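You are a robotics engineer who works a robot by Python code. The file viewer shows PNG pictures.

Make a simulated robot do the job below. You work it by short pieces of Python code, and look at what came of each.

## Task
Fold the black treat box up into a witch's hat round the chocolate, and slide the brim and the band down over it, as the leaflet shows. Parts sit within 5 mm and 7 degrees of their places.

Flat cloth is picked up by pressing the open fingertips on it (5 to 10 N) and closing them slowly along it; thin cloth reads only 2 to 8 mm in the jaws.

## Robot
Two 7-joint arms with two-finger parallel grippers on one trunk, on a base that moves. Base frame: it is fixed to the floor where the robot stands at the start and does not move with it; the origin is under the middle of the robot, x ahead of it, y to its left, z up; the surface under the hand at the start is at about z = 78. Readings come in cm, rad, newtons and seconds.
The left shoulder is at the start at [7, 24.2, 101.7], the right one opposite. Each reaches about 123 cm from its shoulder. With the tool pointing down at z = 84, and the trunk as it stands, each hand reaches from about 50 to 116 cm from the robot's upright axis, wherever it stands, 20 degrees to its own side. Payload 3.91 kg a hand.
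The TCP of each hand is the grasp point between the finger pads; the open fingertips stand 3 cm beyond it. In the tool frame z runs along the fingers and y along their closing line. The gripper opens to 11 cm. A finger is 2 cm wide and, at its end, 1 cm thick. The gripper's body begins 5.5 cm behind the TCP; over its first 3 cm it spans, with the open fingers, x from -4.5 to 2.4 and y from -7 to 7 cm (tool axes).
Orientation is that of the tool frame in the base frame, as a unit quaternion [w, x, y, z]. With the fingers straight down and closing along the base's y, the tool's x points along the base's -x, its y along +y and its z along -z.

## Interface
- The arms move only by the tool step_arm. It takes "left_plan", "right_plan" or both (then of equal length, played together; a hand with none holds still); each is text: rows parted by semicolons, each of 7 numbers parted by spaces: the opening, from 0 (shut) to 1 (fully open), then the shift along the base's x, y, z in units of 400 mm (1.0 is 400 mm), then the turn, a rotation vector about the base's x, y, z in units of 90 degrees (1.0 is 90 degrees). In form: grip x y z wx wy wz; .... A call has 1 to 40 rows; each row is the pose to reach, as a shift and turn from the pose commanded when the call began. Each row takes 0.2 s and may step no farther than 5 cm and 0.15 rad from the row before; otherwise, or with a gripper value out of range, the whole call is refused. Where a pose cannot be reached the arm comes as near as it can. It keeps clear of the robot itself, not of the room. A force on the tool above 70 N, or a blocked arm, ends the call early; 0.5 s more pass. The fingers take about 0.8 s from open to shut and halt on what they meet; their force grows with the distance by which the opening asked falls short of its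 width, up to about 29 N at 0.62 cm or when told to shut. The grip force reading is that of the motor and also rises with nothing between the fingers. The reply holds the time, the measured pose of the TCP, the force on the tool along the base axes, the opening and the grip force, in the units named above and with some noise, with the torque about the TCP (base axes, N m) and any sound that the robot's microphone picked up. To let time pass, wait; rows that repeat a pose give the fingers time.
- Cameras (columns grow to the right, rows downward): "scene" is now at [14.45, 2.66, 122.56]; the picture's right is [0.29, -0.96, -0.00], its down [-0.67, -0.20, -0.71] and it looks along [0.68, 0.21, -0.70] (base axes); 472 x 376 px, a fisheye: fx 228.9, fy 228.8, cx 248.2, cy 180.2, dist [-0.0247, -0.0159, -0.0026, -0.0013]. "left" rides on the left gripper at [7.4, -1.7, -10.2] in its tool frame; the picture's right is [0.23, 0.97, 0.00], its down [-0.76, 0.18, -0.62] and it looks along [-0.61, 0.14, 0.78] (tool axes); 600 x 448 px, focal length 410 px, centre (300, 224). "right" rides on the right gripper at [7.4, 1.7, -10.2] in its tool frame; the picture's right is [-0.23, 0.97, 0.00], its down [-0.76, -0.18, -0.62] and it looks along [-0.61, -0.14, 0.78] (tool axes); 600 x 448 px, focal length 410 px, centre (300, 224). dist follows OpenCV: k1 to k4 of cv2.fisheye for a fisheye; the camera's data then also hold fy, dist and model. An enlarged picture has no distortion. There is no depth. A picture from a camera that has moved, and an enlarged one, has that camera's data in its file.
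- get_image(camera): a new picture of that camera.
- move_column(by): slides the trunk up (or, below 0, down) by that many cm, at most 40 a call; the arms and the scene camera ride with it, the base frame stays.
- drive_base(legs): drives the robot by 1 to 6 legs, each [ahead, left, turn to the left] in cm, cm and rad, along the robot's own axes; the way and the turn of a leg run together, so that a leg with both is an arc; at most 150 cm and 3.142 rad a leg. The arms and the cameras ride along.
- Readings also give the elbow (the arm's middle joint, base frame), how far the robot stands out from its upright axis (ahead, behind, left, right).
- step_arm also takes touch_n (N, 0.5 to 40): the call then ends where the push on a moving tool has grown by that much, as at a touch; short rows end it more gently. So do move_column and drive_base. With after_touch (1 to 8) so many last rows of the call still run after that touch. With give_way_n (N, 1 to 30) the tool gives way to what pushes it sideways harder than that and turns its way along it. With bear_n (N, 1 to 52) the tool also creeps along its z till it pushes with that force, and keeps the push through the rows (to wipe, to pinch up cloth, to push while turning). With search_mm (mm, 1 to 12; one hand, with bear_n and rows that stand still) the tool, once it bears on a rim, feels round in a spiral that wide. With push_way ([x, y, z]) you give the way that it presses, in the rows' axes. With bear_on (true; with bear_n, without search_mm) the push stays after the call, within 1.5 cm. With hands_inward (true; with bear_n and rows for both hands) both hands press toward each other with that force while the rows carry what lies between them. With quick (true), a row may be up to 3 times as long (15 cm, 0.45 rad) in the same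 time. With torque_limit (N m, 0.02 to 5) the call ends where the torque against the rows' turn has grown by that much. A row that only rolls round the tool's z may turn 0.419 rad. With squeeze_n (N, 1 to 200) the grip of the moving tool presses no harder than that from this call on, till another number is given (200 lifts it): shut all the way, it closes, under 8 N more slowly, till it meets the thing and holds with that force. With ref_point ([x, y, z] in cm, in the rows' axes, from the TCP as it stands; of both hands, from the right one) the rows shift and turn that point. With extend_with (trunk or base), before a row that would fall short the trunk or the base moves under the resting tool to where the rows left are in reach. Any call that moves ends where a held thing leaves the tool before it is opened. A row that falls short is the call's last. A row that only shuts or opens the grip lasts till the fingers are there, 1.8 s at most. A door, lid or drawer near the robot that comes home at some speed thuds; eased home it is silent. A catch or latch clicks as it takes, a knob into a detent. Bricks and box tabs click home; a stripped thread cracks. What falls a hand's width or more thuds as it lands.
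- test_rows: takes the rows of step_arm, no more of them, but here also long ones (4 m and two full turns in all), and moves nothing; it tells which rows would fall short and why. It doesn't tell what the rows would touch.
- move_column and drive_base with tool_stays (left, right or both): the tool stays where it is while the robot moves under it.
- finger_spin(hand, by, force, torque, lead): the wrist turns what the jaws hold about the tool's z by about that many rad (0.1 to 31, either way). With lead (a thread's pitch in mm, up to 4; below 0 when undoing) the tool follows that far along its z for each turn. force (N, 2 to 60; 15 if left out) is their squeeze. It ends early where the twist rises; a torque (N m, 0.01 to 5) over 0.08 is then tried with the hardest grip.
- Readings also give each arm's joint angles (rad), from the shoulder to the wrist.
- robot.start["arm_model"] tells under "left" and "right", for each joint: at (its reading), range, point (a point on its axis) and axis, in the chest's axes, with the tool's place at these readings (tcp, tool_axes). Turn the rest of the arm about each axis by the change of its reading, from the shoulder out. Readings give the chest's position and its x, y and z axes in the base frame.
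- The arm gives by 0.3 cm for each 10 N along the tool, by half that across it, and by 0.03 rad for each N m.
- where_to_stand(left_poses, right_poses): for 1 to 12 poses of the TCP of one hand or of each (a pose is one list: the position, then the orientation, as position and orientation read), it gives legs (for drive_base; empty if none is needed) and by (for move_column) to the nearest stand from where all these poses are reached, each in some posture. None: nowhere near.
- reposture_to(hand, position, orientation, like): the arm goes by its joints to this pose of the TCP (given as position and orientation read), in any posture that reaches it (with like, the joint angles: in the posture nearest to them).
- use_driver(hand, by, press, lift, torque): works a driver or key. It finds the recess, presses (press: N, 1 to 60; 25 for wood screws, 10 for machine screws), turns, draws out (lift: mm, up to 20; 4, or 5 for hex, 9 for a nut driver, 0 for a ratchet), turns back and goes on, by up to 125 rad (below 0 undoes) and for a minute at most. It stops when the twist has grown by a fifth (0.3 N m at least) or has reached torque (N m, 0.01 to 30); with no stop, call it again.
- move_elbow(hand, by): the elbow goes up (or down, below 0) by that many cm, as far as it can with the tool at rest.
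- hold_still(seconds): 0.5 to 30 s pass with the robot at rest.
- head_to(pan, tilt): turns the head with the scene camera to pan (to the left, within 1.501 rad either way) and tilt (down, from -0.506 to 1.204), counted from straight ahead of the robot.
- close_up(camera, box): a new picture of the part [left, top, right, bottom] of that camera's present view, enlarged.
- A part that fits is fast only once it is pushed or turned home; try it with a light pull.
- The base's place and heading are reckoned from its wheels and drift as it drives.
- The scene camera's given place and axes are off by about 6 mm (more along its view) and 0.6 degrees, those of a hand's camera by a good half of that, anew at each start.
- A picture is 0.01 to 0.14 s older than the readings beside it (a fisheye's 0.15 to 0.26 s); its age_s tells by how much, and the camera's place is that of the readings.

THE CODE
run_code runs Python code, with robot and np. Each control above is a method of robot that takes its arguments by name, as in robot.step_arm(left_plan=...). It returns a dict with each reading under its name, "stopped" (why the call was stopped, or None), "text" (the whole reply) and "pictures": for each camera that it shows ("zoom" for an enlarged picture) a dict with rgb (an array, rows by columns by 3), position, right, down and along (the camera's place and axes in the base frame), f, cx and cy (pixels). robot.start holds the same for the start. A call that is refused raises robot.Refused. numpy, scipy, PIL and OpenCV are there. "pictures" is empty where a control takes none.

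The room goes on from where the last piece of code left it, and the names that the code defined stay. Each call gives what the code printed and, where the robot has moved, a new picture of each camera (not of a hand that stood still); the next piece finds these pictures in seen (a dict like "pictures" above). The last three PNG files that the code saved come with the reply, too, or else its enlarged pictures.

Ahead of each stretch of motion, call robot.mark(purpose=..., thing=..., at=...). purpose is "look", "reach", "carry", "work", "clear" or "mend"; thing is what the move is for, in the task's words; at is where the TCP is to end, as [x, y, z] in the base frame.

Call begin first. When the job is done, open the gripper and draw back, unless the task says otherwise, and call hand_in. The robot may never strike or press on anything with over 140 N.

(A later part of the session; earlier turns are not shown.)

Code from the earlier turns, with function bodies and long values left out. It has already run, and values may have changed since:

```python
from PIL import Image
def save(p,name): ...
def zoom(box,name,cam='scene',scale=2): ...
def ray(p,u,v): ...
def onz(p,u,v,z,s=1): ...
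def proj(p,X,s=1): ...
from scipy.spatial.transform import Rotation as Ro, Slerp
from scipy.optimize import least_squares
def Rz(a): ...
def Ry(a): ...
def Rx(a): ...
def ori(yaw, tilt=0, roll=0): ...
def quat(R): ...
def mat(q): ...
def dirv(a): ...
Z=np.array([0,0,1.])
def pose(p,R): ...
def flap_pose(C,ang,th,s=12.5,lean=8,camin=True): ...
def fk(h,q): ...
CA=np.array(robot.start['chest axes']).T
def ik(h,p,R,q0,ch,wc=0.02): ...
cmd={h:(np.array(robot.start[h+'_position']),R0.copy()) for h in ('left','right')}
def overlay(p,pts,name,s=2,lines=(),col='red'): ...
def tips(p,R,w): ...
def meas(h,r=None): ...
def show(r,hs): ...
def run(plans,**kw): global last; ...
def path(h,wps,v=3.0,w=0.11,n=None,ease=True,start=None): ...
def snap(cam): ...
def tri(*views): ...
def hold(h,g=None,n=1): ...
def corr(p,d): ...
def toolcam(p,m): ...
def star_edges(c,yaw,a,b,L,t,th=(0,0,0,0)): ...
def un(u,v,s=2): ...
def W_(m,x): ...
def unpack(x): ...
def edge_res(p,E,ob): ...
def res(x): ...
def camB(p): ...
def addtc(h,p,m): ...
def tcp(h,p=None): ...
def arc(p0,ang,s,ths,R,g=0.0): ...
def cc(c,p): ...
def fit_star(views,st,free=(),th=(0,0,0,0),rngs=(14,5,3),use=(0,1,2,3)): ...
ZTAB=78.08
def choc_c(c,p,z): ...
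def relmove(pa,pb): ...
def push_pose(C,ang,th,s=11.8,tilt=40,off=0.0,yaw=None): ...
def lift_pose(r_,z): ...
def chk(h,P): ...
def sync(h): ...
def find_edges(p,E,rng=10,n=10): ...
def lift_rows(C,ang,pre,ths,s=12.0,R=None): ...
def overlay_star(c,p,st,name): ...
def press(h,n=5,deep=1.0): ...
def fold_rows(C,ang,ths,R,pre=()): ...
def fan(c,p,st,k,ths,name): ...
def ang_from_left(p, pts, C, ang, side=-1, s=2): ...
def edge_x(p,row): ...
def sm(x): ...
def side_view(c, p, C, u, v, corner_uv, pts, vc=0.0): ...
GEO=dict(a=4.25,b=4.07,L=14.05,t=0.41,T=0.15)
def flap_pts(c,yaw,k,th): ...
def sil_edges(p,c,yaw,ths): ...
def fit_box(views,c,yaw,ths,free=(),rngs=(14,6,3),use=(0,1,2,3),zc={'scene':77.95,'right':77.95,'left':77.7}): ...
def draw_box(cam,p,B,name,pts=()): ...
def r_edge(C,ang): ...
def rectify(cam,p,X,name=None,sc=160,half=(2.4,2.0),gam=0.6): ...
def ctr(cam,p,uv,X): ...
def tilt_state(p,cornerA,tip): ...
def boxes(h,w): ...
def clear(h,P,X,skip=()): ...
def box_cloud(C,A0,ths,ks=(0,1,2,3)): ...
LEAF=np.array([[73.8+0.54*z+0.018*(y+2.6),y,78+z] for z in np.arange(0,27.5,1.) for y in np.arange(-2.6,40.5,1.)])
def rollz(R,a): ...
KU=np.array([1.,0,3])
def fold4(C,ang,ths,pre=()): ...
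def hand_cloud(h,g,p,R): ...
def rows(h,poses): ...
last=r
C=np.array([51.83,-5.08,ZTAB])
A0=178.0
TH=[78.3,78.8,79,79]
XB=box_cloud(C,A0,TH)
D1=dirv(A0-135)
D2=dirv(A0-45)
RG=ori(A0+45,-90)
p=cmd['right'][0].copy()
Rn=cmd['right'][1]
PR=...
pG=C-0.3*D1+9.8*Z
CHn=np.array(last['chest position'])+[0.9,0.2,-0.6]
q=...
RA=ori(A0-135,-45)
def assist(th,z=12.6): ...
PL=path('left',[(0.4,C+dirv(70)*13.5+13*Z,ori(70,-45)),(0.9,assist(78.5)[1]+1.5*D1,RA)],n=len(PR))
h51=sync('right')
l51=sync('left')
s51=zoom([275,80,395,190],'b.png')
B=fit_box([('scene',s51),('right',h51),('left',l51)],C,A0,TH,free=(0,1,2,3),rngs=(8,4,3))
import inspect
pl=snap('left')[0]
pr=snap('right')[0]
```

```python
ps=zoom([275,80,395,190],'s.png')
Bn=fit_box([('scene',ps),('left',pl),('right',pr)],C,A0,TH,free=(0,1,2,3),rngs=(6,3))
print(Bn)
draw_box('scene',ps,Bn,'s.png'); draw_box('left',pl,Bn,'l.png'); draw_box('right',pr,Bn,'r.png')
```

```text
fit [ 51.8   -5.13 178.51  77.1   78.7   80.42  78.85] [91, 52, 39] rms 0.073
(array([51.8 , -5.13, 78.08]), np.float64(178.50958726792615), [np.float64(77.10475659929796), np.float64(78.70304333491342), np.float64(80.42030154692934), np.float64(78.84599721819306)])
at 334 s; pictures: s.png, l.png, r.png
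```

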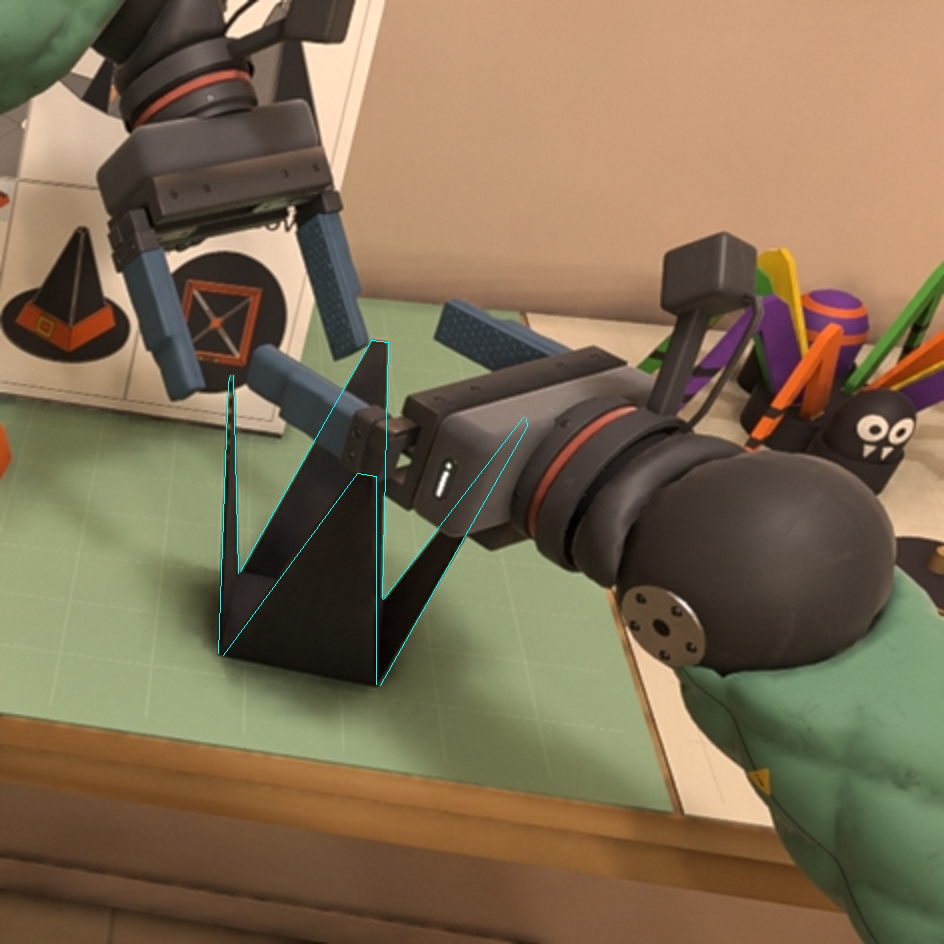

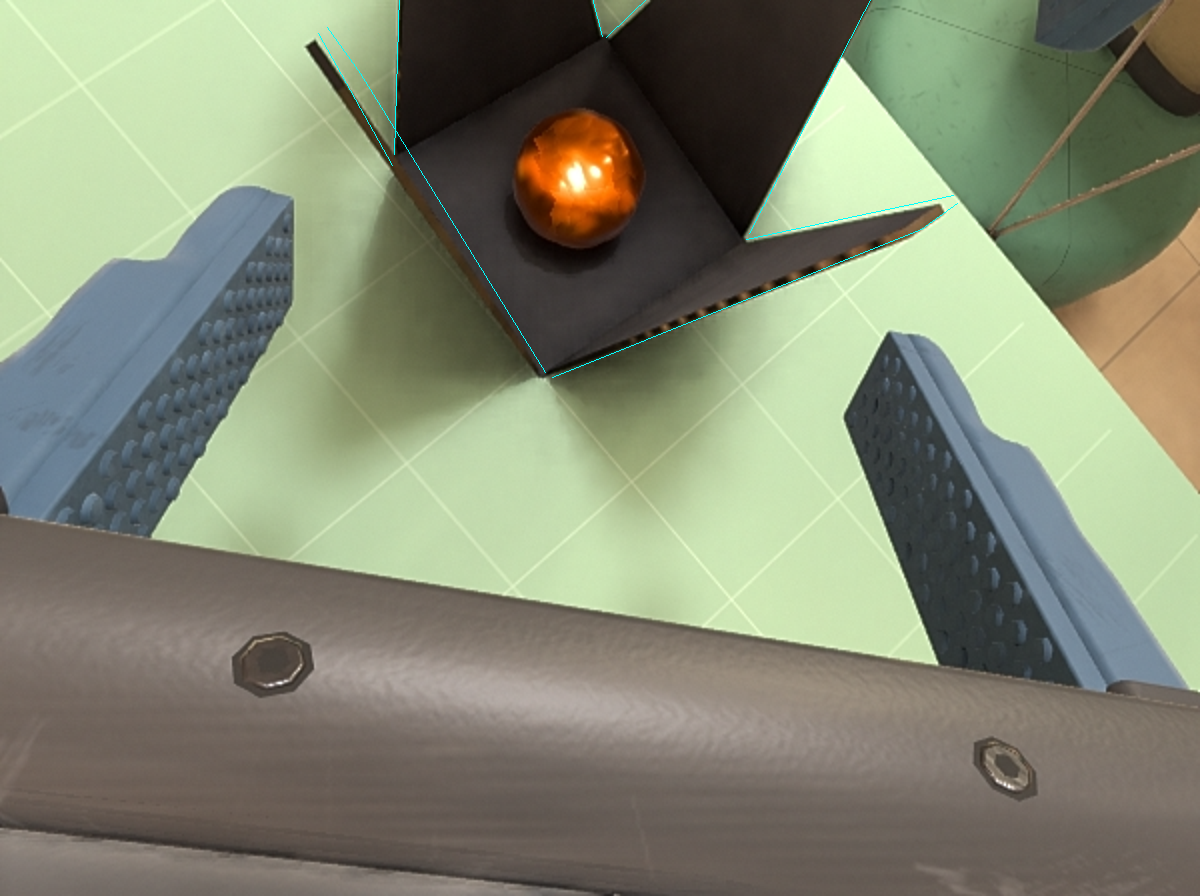

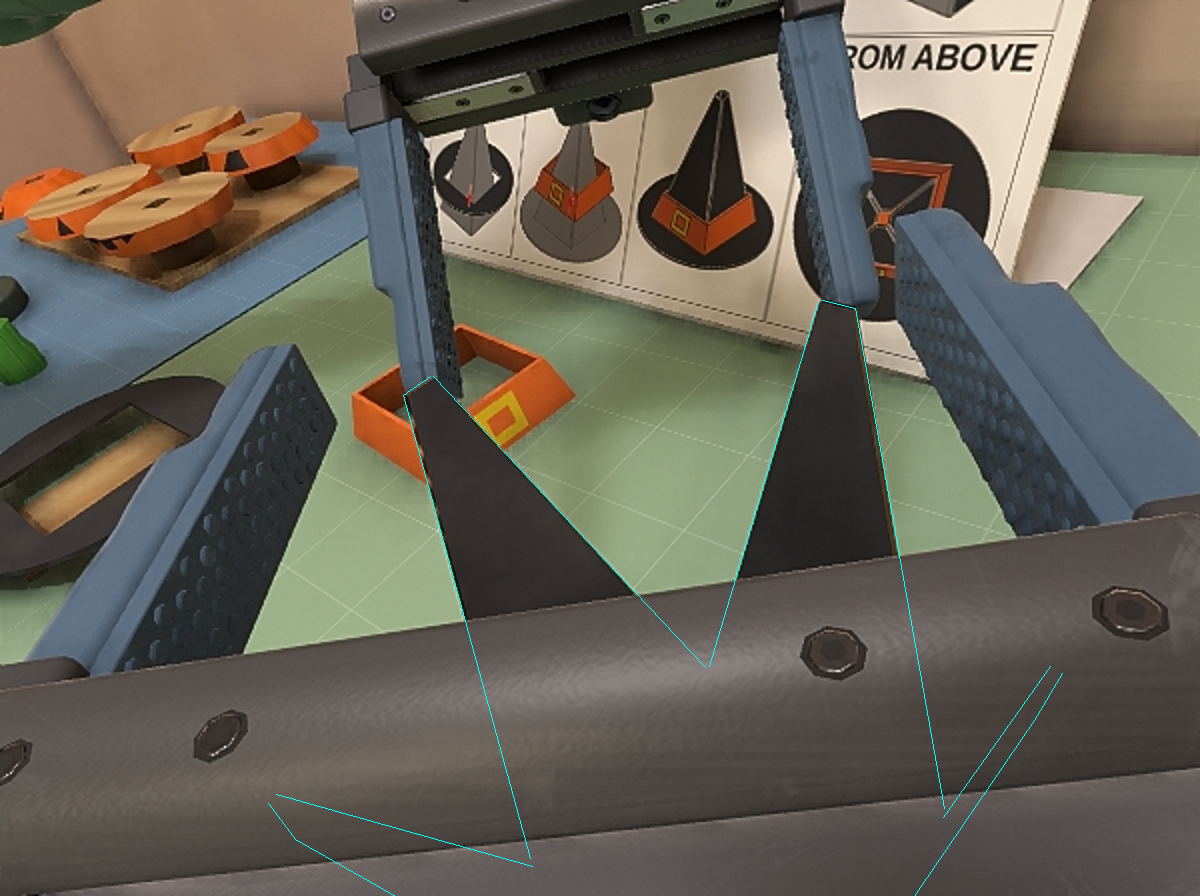

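```python
C,A0,TH=Bn; A0=178.3
def dp(a,b,z): return C+a*D1+b*D2+z*Z
def RGr(a): return Ro.from_rotvec(np.radians(a)*D1).as_matrix()@RG
wps=[(1,dp(-3.2,0.9,15.85),RGr(-6)),(1,dp(-3.9,0.95,15.0),RGr(-8)),(1,dp(-3.3,-0.4,14.4),RGr(-8)),(1,dp(-3.2,-0.4,13.2),RGr(-6.5)),(1,dp(-3.2,0,8.8),RG)]
PR=path('right',wps,v=0.6,w=0.05)
PL=path('left',[assist(77.5,12.5)],n=len(PR))
X=box_cloud(C,A0,TH)
print(len(PR),clear('right',PR,X)); print(clear('left',PL,X)); print(PL[-1][:2])
print(robot.test_rows(right_plan=rows('right',PR),left_plan=rows('left',PL))['text'])
robot.mark(purpose='reach',thing='the four flaps of the treat box',at=list(map(float,PR[-1][1])))
r=run({'right':PR,'left':PL},touch_n=4)
ps=zoom([275,80,395,190],'s.png')
```

```text
21 0.9rail 1.0fin-1 0.9fin-1 0.9fin-1 0.9fin-1 0.8fin-1 0.7fin-1 0.5fin-1 0.0fin-1 0.0fin-1 0.0fin-1 0.0fin-1 0.0fin-1 0.0fin-1 0.0fin-1 0.0fin-1 0.0fin-1 0.0fin-1 0.0fin-1 0.0fin-1 0.0fin-1
1.2tip+1 1.2tip+1 1.1tip+1 1.1tip+1 1.0tip+1 1.0tip+1 0.9tip+1 0.9tip+1 0.8tip+1 0.8tip+1 0.7tip+1 0.7tip+1 0.7tip+1 0.6tip+1 0.6tip+1 0.5tip+1 0.5tip+1 0.4tip+1 0.4tip+1 0.4tip+1 0.3tip+1
(0.9116770520130856, array([57.54,  0.22, 91.99]))
every row is in reach
right t 338.7 p [49.64 -7.48 86.77] dp [ 0.18 -0.17 -0.11] dR [0.05 0.11 0.23] F [-0.5, -0.7, 0.1] T [0.0, 0.01, 0.01] w 10.85 gf 0.1 stop None
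left t 338.7 p [57.48  0.27 92.01] dp [-0.06  0.05  0.02] dR [ 0.19 -0.07 -0.01] F [0.5, -0.5, 0.9] T [0.02, 0.0, 0.0] w 10.0 gf 0.0 stop None
["left joints allow a turn about the tool's z of: [4.712, -1.571]", "right joints allow a turn about the tool's z of: [2.793, -3.665]"]
at 339 s; pictures: scene, right, left, s.png
```

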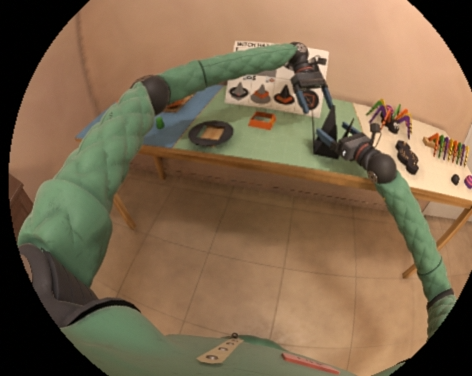

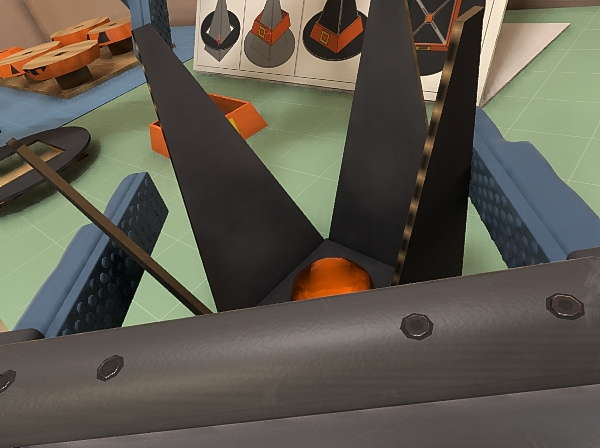

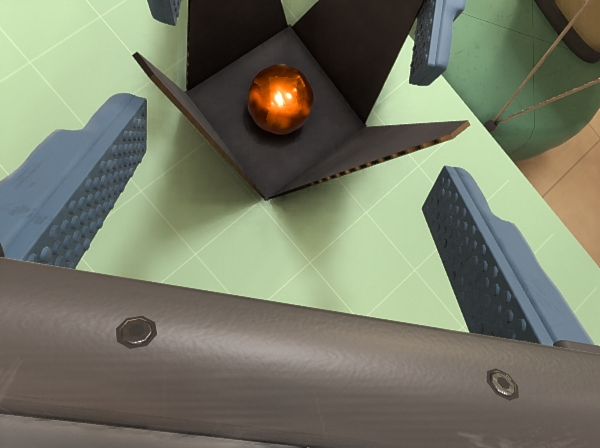

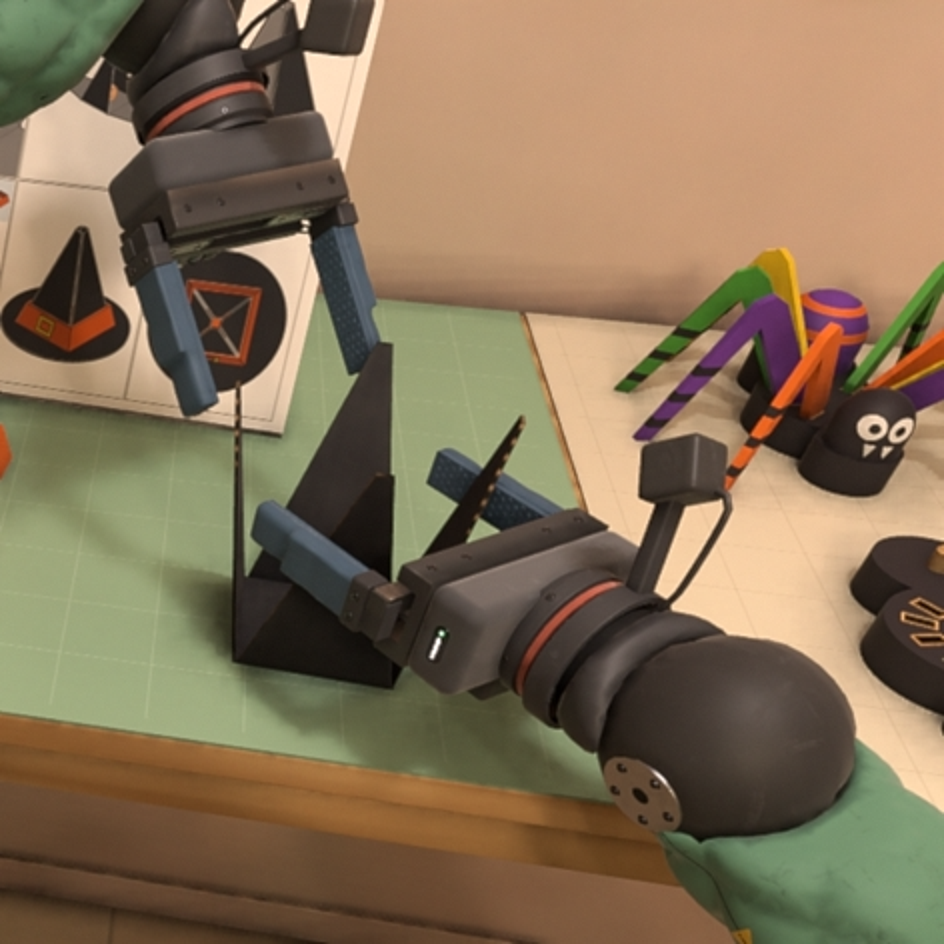

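```python
pl=sync('left'); pr=sync('right')
Bn=fit_box([('scene',ps),('left',pl),('right',pr)],C+np.array([-0.2,-0.5,0]),A0+2,TH,free=(0,1,2,3),rngs=(14,8,5,3))
print(Bn)
draw_box('scene',ps,Bn,'s.png'); draw_box('left',pl,Bn,'l.png'); draw_box('right',pr,Bn,'r.png')
```

```text
left tcp [57.47  0.23 91.91] was [57.54  0.22 91.99] dR [0.11 0.03 0.01]
right tcp [49.62 -7.36 86.75] was [49.46 -7.31 86.88] dR [0.2  0.19 0.22]
fit [ 51.54  -5.77 181.91  78.61  81.77  79.85  78.22] [95, 74, 56] rms 0.091
(array([51.54, -5.77, 78.08]), np.float64(181.90804501933468), [np.float64(78.6109078151348), np.float64(81.77155355583952), np.float64(79.84583500415755), np.float64(78.22054083278067)])
at 339 s; pictures: s.png, l.png, r.png
```

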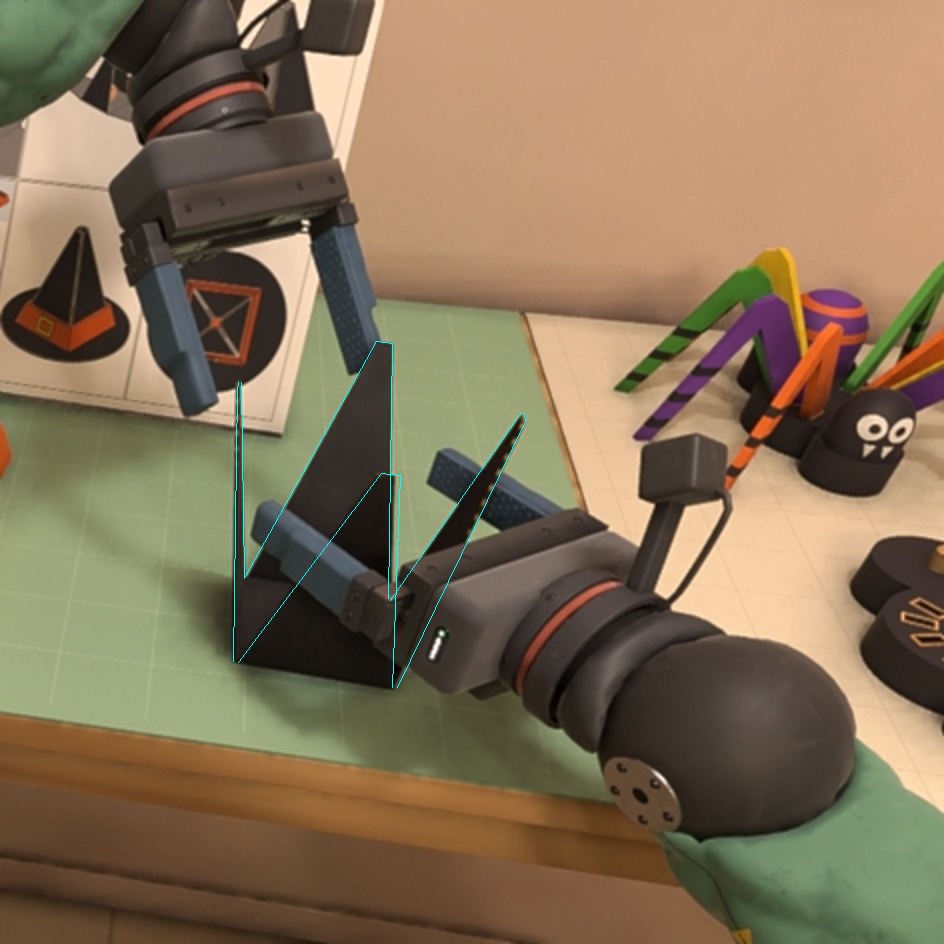

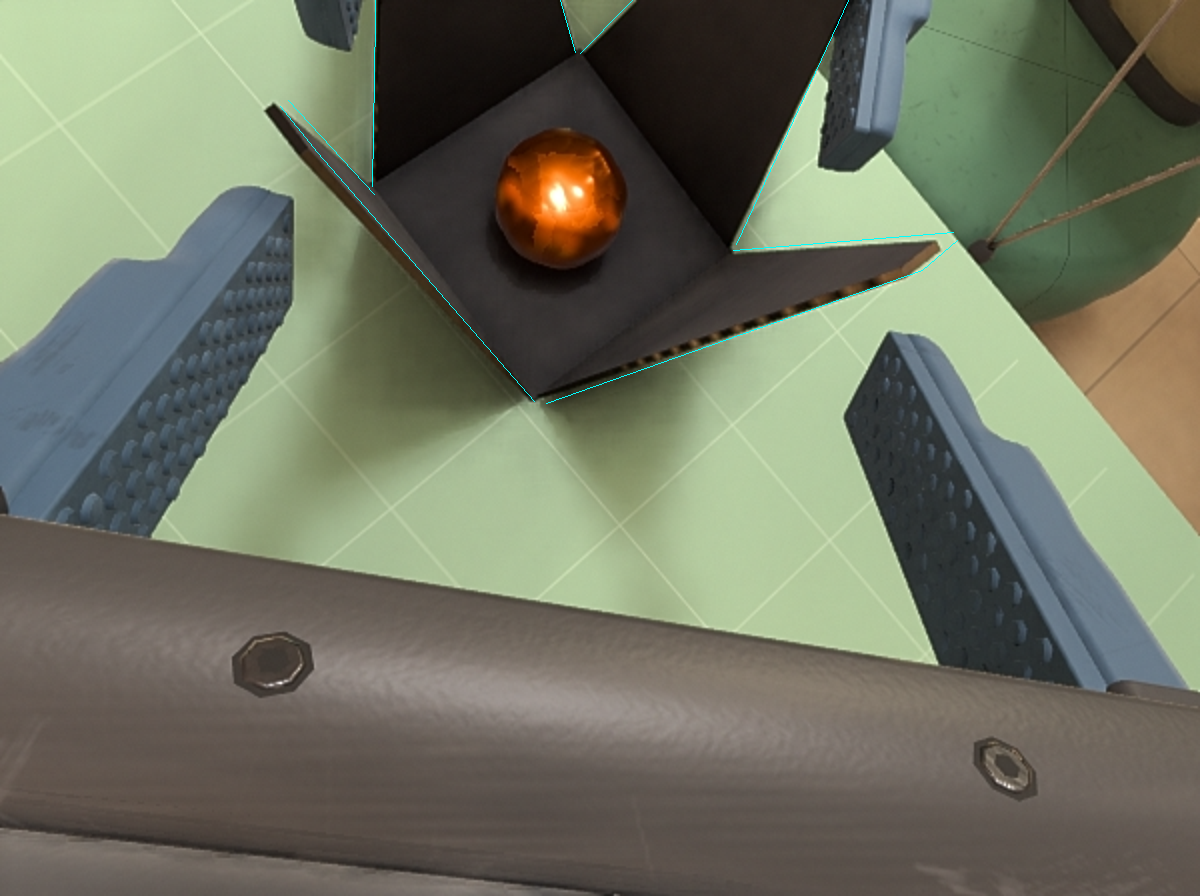

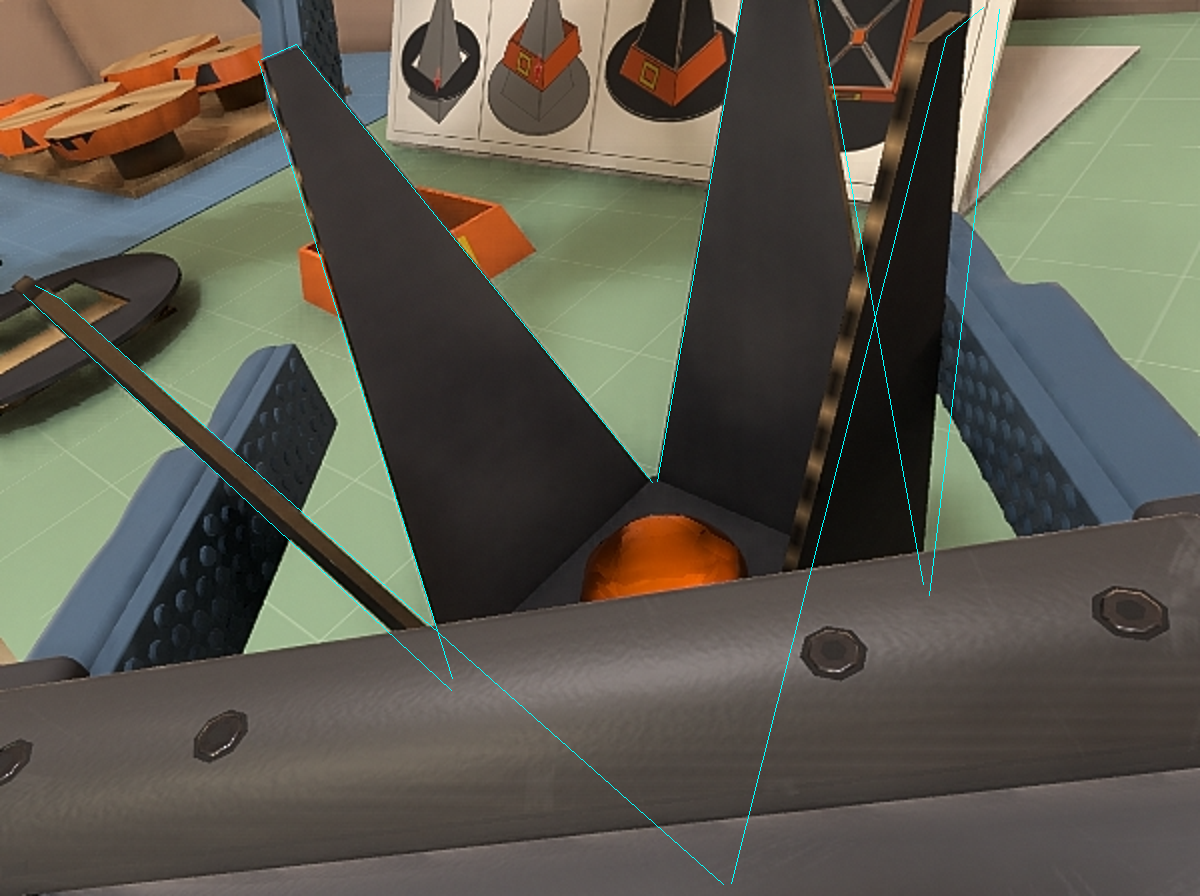

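```python
C,A0,TH=Bn; A0=181.5; C=np.array([51.57,-5.74,ZTAB])
D1=dirv(A0-135); D2=dirv(A0-45); RG=ori(A0+45,-90); RA=ori(A0-135,-45)
def gather(th,s=7.85):
    r_=4.325+s*np.cos(np.radians(th)); hw=4.07-0.2605*s
    return (min(1,(r_+hw)*2**.5/11),dp(-(r_-hw)/2**.5,0,8.7),RG)
def assist2(th,s=12.6): return assist(th,s*np.sin(np.radians(th)))
PL=path('left',[assist2(79)],n=5,ease=False); PR=path('right',[(1,gather(80.5)[1],RG)],n=5,ease=False)
for th in np.linspace(80.5,93,11):
    PL.append(assist2(th)); PR.append(gather(th))
print([ (round(a[0]*11,1),round(b[0]*11,1)) for a,b in zip(PL,PR)], chk('left',PL), chk('right',PR))
print(' '.join(clear('left',[a],hand_cloud('right',*b)) for a,b in zip(PL,PR)))
robot.mark(purpose='work',thing='fold the four flaps of the treat box together',at=list(map(float,gather(103)[1])))
r=run({'right':PR,'left':PL},squeeze_n=8)
ps=zoom([275,80,395,190],'s.png')
```

```text
[(9.9, 11.0), (9.8, 11.0), (9.7, 11.0), (9.6, 11.0), (9.5, 11.0), (np.float64(9.1), np.float64(10.8)), (np.float64(8.7), np.float64(10.6)), (np.float64(8.3), np.float64(10.3)), (np.float64(7.9), np.float64(10.1)), (np.float64(7.5), np.float64(9.9)), (np.float64(7.1), np.float64(9.6)), (np.float64(6.7), np.float64(9.4)), (np.float64(6.3), np.float64(9.1)), (np.float64(6.0), np.float64(8.9)), (np.float64(5.6), np.float64(8.6)), (np.float64(5.2), np.float64(8.4))] (np.float64(0.24), 0.012) (np.float64(0.12), 0.012)
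5.6tip-1 5.5tip+1 5.3tip-1 5.2tip+1 5.1tip+1 4.9tip+1 4.7tip+1 4.4tip-1 4.2tip-1 4.0tip-1 3.8tip-1 3.6tip-1 3.4tip+1 3.2tip+1 3.0tip+1 2.8tip+1
right t 342.4 p [50.61 -7.01 86.96] dp [-0.04 -0.3   0.18] dR [-0.02  0.26 -0.29] F [-2.6, -3.7, 1.2] T [-0.08, -0.11, -0.21] w 8.41 gf 0.1 stop None
left t 342.4 p [55.44 -1.69 92.43] dp [0.14 0.12 0.35] dR [ 0.24 -0.44  0.43] F [1.1, 3.7, 2.0] T [-0.05, -0.04, 0.1] w 5.66 gf 0.0 stop None
["left joints allow a turn about the tool's z of: [4.887, -1.571]", "right joints allow a turn about the tool's z of: [3.142, -3.84]"]
at 343 s; pictures: scene, right, left, s.png
```

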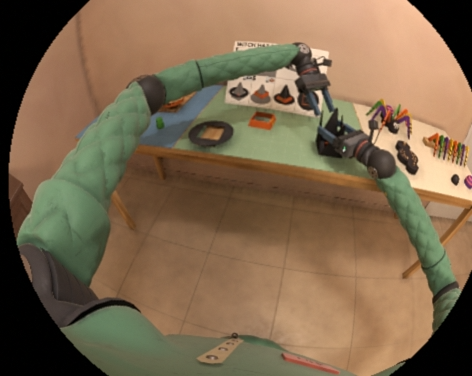

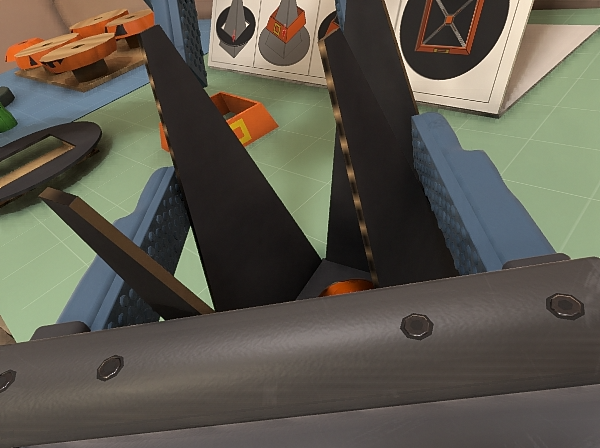

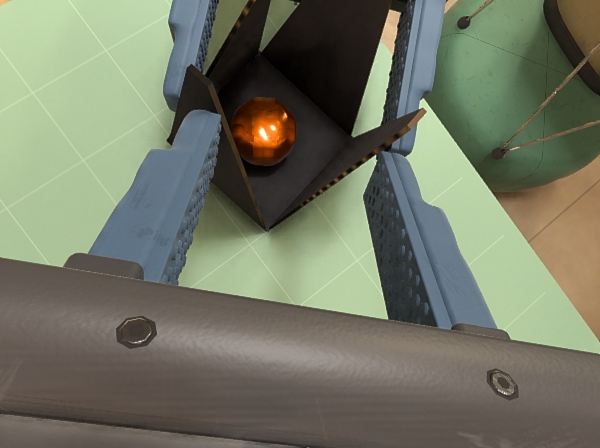

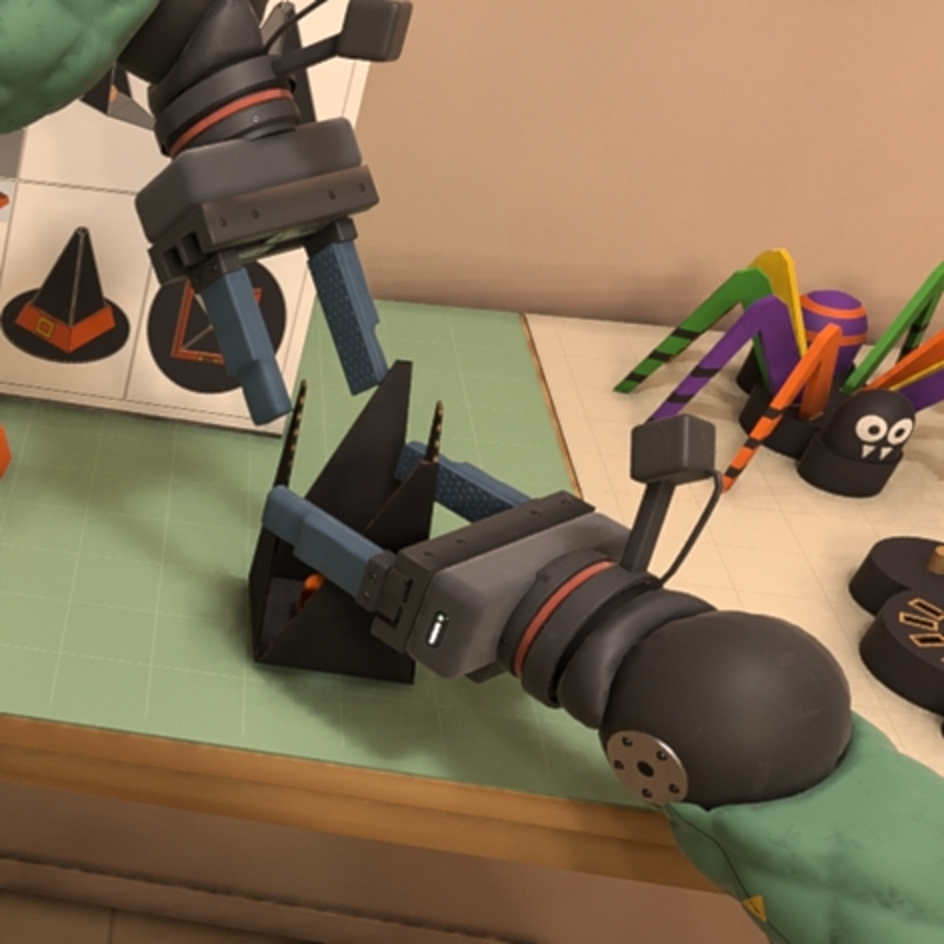

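```python
pl=snap('left')[0]; pr=snap('right')[0]
Bn=fit_box([('scene',ps),('left',pl),('right',pr)],C+np.array([0.2,-1.0,0]),A0+4,[92,97,90,91],free=(0,1,2,3),rngs=(20,14,8,5,3))
print(Bn)
draw_box('scene',ps,Bn,'s.png'); draw_box('left',pl,Bn,'l.png'); draw_box('right',pr,Bn,'r.png')
```

```text
fit [ 51.77  -7.09 194.63  90.78 102.52  91.36  86.  ] [40, 88, 45] rms 0.104
(array([51.77, -7.09, 78.08]), np.float64(194.63499181933352), [np.float64(90.78226385932763), np.float64(102.51893279295014), np.float64(91.35565539018398), np.float64(86.00061774481534)])
at 343 s; pictures: s.png, l.png, r.png
```

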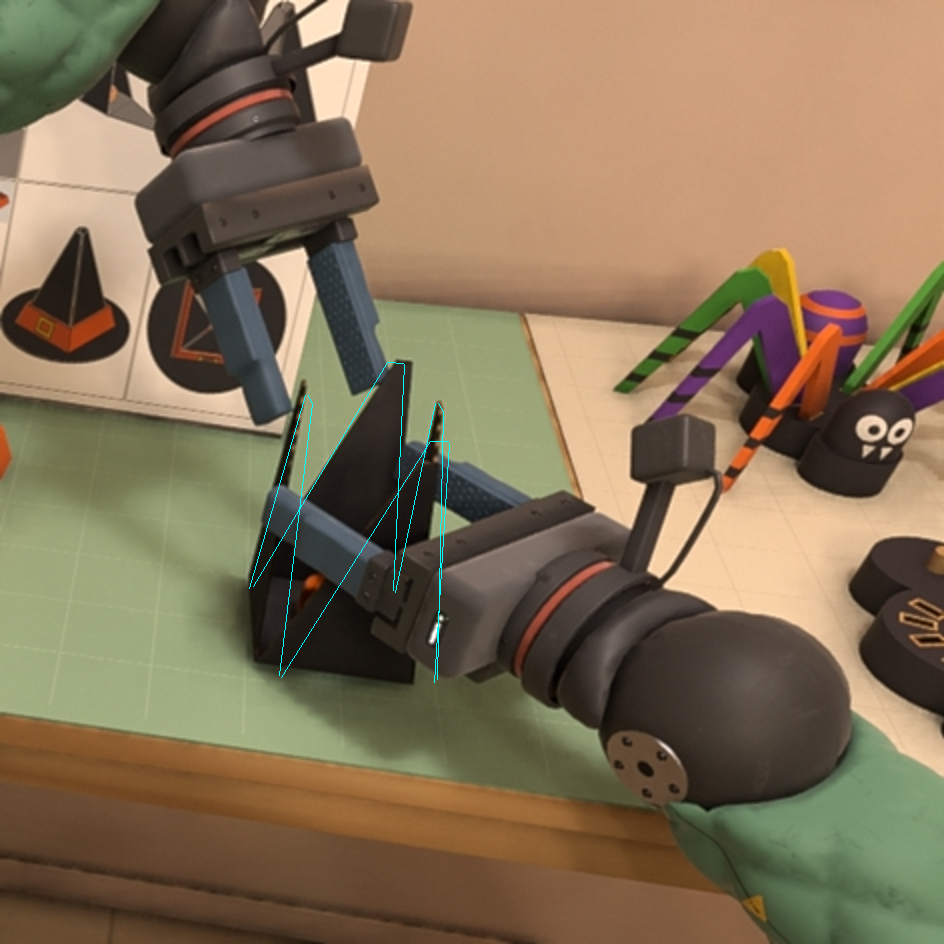

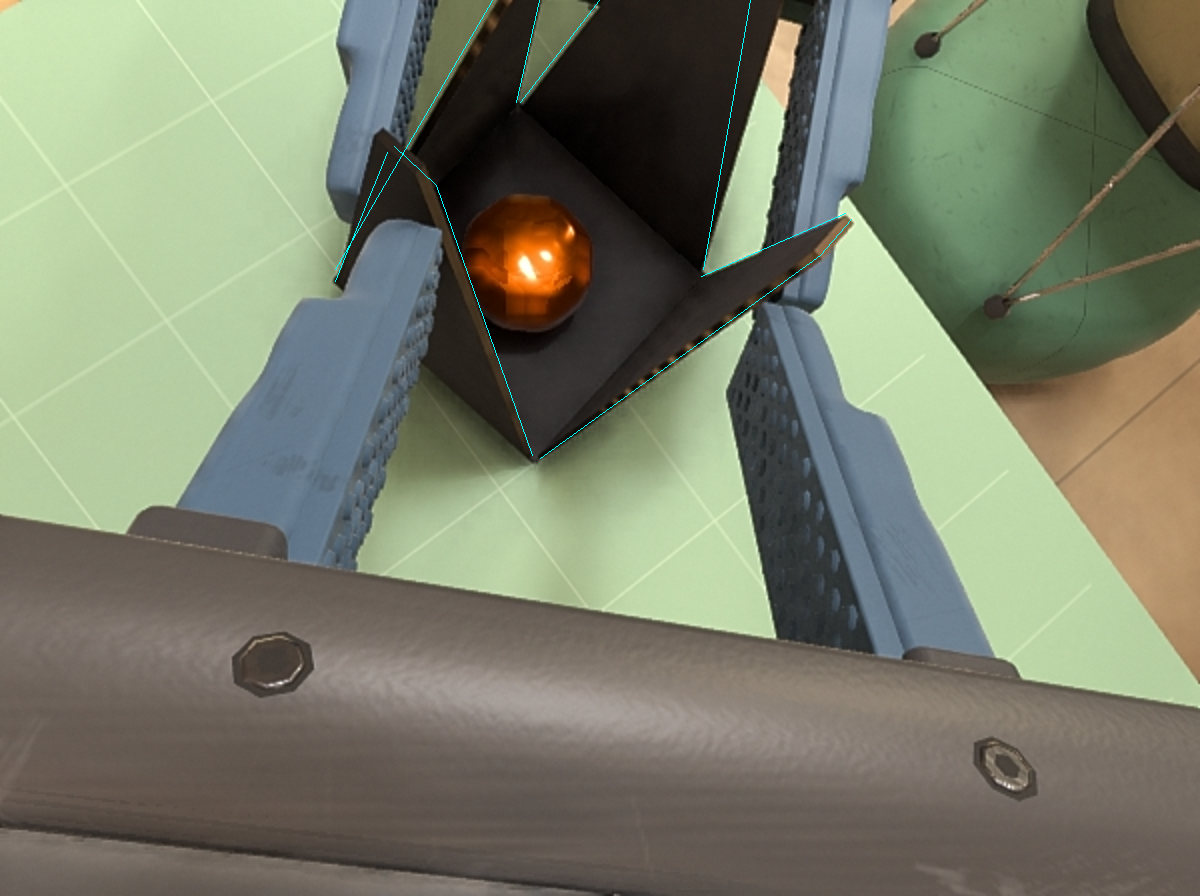

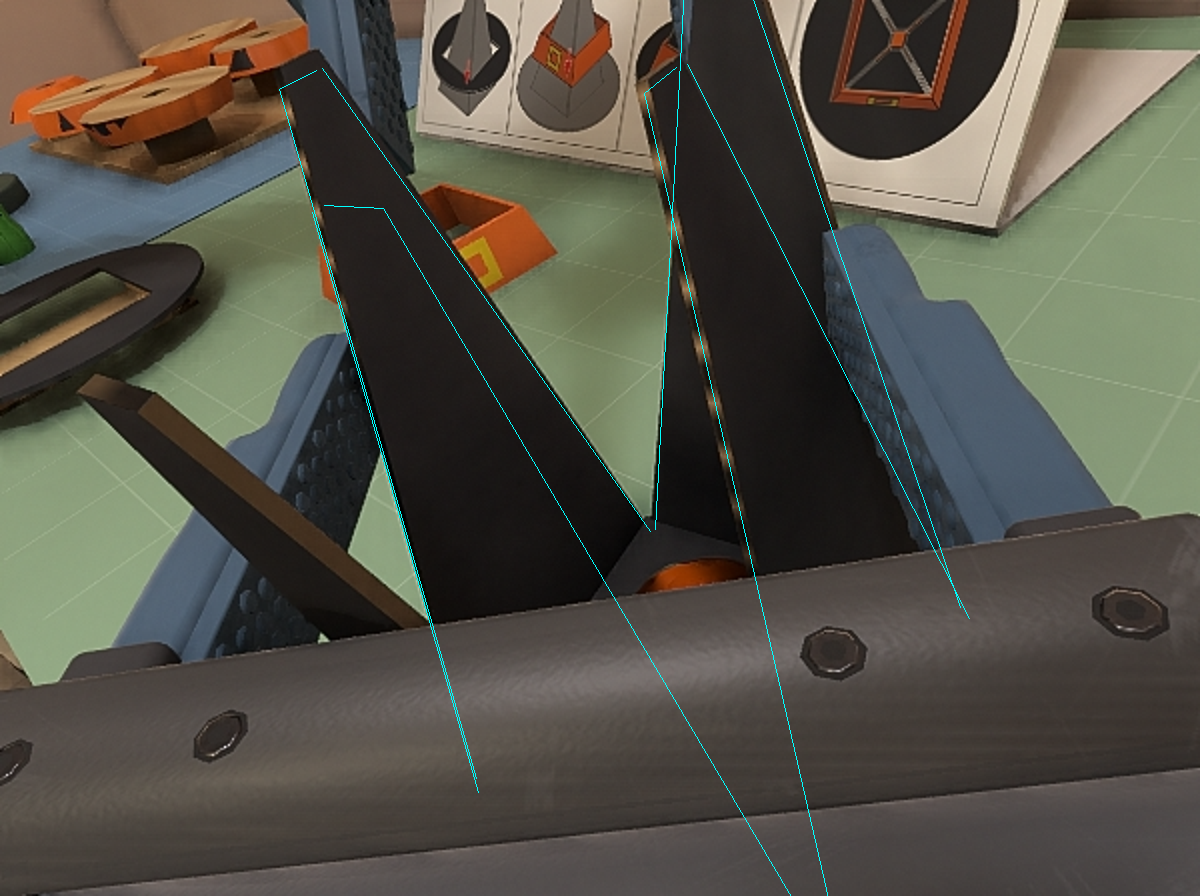

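```python
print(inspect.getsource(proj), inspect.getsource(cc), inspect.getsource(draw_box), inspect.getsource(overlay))
def bpt(x,name):
    # x: cx,cy,cz,yaw,rx,ry,th0..3
    O=np.zeros(3)
    if name[0]=='c':
        k=int(name[1]); q=4.2*2**.5*dirv(x[3]+90*k+45)+0.1*Z
    else:
        k=int(name[1]); A,Bq=flap_pts(O,x[3],k,x[6+k]); M=(A+Bq)/2
        q={'a':M[1],'b':M[2],'m':(M[1]+M[2])/2}[name[2]]
    return x[:3]+Ro.from_rotvec(np.radians([x[4],x[5],0])).apply(q)
ZO={'scene':-0.13,'right':-0.13,'left':-0.35}
def fit_pts(obs,x0,flat=False):
    def f(x):
        res=[]
        for cam,p,d in obs:
            pc=cc(cam,p)
            for n,uv in d.items():
                P=bpt(x,n)+ZO[cam]*Z; dist=np.linalg.norm(P-np.array(pc['position']))
                res+=list((np.array(proj(pc,P))[:2]*2-np.array(uv))*dist/pc['f']/2)
        return np.r_[res,(x-x0)*1e-3,np.array([x[2]-ZTAB,x[4],x[5]])*(10 if flat else 0)]
    s=least_squares(f,np.array(x0,float)); print(np.round(s.x,2),'rms',np.std(s.fun[:-13]).round(3),'max',np.abs(s.fun).max().round(2)); return s.x
obs=[('scene',ps,{'c3':(256,659),'c0':(414,681),'c2':(250,577),'t2m':(404,360),'t3a':(303,381),'t1b':(439,401),'t0m':(428,462)}),
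     ('left',pl,{'c2':(535,461),'c3':(704,275),'c0':(518,105),'c1':(335,283),'t2m':(407,154),'t3m':(833,235)}),
     ('right',pr,{'t3m':(300,56),'t0m':(117,393),'t1m':(659,69),'c2':(651,516)})]
x0=[51.7,-7,ZTAB,188,0,0,88,100,90,88]
xb=fit_pts(obs,x0); fit_pts(obs,x0,True)
print([ (bpt(xb,'c%d'%k)[2]-ZTAB).round(2) for k in range(4)])
```

```text
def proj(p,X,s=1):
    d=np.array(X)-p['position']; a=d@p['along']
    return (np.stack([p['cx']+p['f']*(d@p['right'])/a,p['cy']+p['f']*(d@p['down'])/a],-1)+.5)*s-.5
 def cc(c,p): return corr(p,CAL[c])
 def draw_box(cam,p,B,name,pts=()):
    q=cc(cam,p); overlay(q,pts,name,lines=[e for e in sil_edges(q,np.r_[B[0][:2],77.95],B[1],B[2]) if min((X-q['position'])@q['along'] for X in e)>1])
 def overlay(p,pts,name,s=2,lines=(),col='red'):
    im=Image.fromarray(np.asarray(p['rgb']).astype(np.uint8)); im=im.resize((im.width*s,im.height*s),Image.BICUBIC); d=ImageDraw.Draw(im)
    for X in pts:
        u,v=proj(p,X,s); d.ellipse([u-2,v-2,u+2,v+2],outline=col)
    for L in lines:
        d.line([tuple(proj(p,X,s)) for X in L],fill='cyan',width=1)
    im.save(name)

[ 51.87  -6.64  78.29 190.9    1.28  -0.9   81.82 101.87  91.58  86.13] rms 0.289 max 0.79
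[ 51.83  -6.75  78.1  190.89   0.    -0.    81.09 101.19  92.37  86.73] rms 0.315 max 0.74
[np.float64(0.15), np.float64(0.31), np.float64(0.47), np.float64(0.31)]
at 343 s; pictures: none, as the robot has not moved
```

```python
ps=zoom([285,90,375,175],'s.png')
pl,rr=snap('left'); pr=snap('right')[0]
print(rr['text'][:900])
Image.fromarray(np.asarray(pl['rgb']).astype(np.uint8)).resize((1200,896),Image.BICUBIC).save('l.png')
Image.fromarray(np.asarray(pr['rgb']).astype(np.uint8)).resize((1200,896),Image.BICUBIC).save('r.png')
xb=fit_pts(obs[1:],x0); fit_pts(obs[1:],x0,True)
print([ (bpt(xb,'c%d'%k)[2]-ZTAB).round(2) for k in range(4)])
```

```text
taken
[ 51.85  -6.98  78.27 194.86   1.28   0.4   79.1  104.11  92.41  85.06] rms 0.035 max 0.09
[ 51.83  -7.04  78.09 194.65   0.     0.    79.72 102.78  92.29  86.07] rms 0.132 max 0.37
[np.float64(0.2), np.float64(0.19), np.float64(0.38), np.float64(0.39)]
at 343 s; pictures: s.png, l.png, r.png
```

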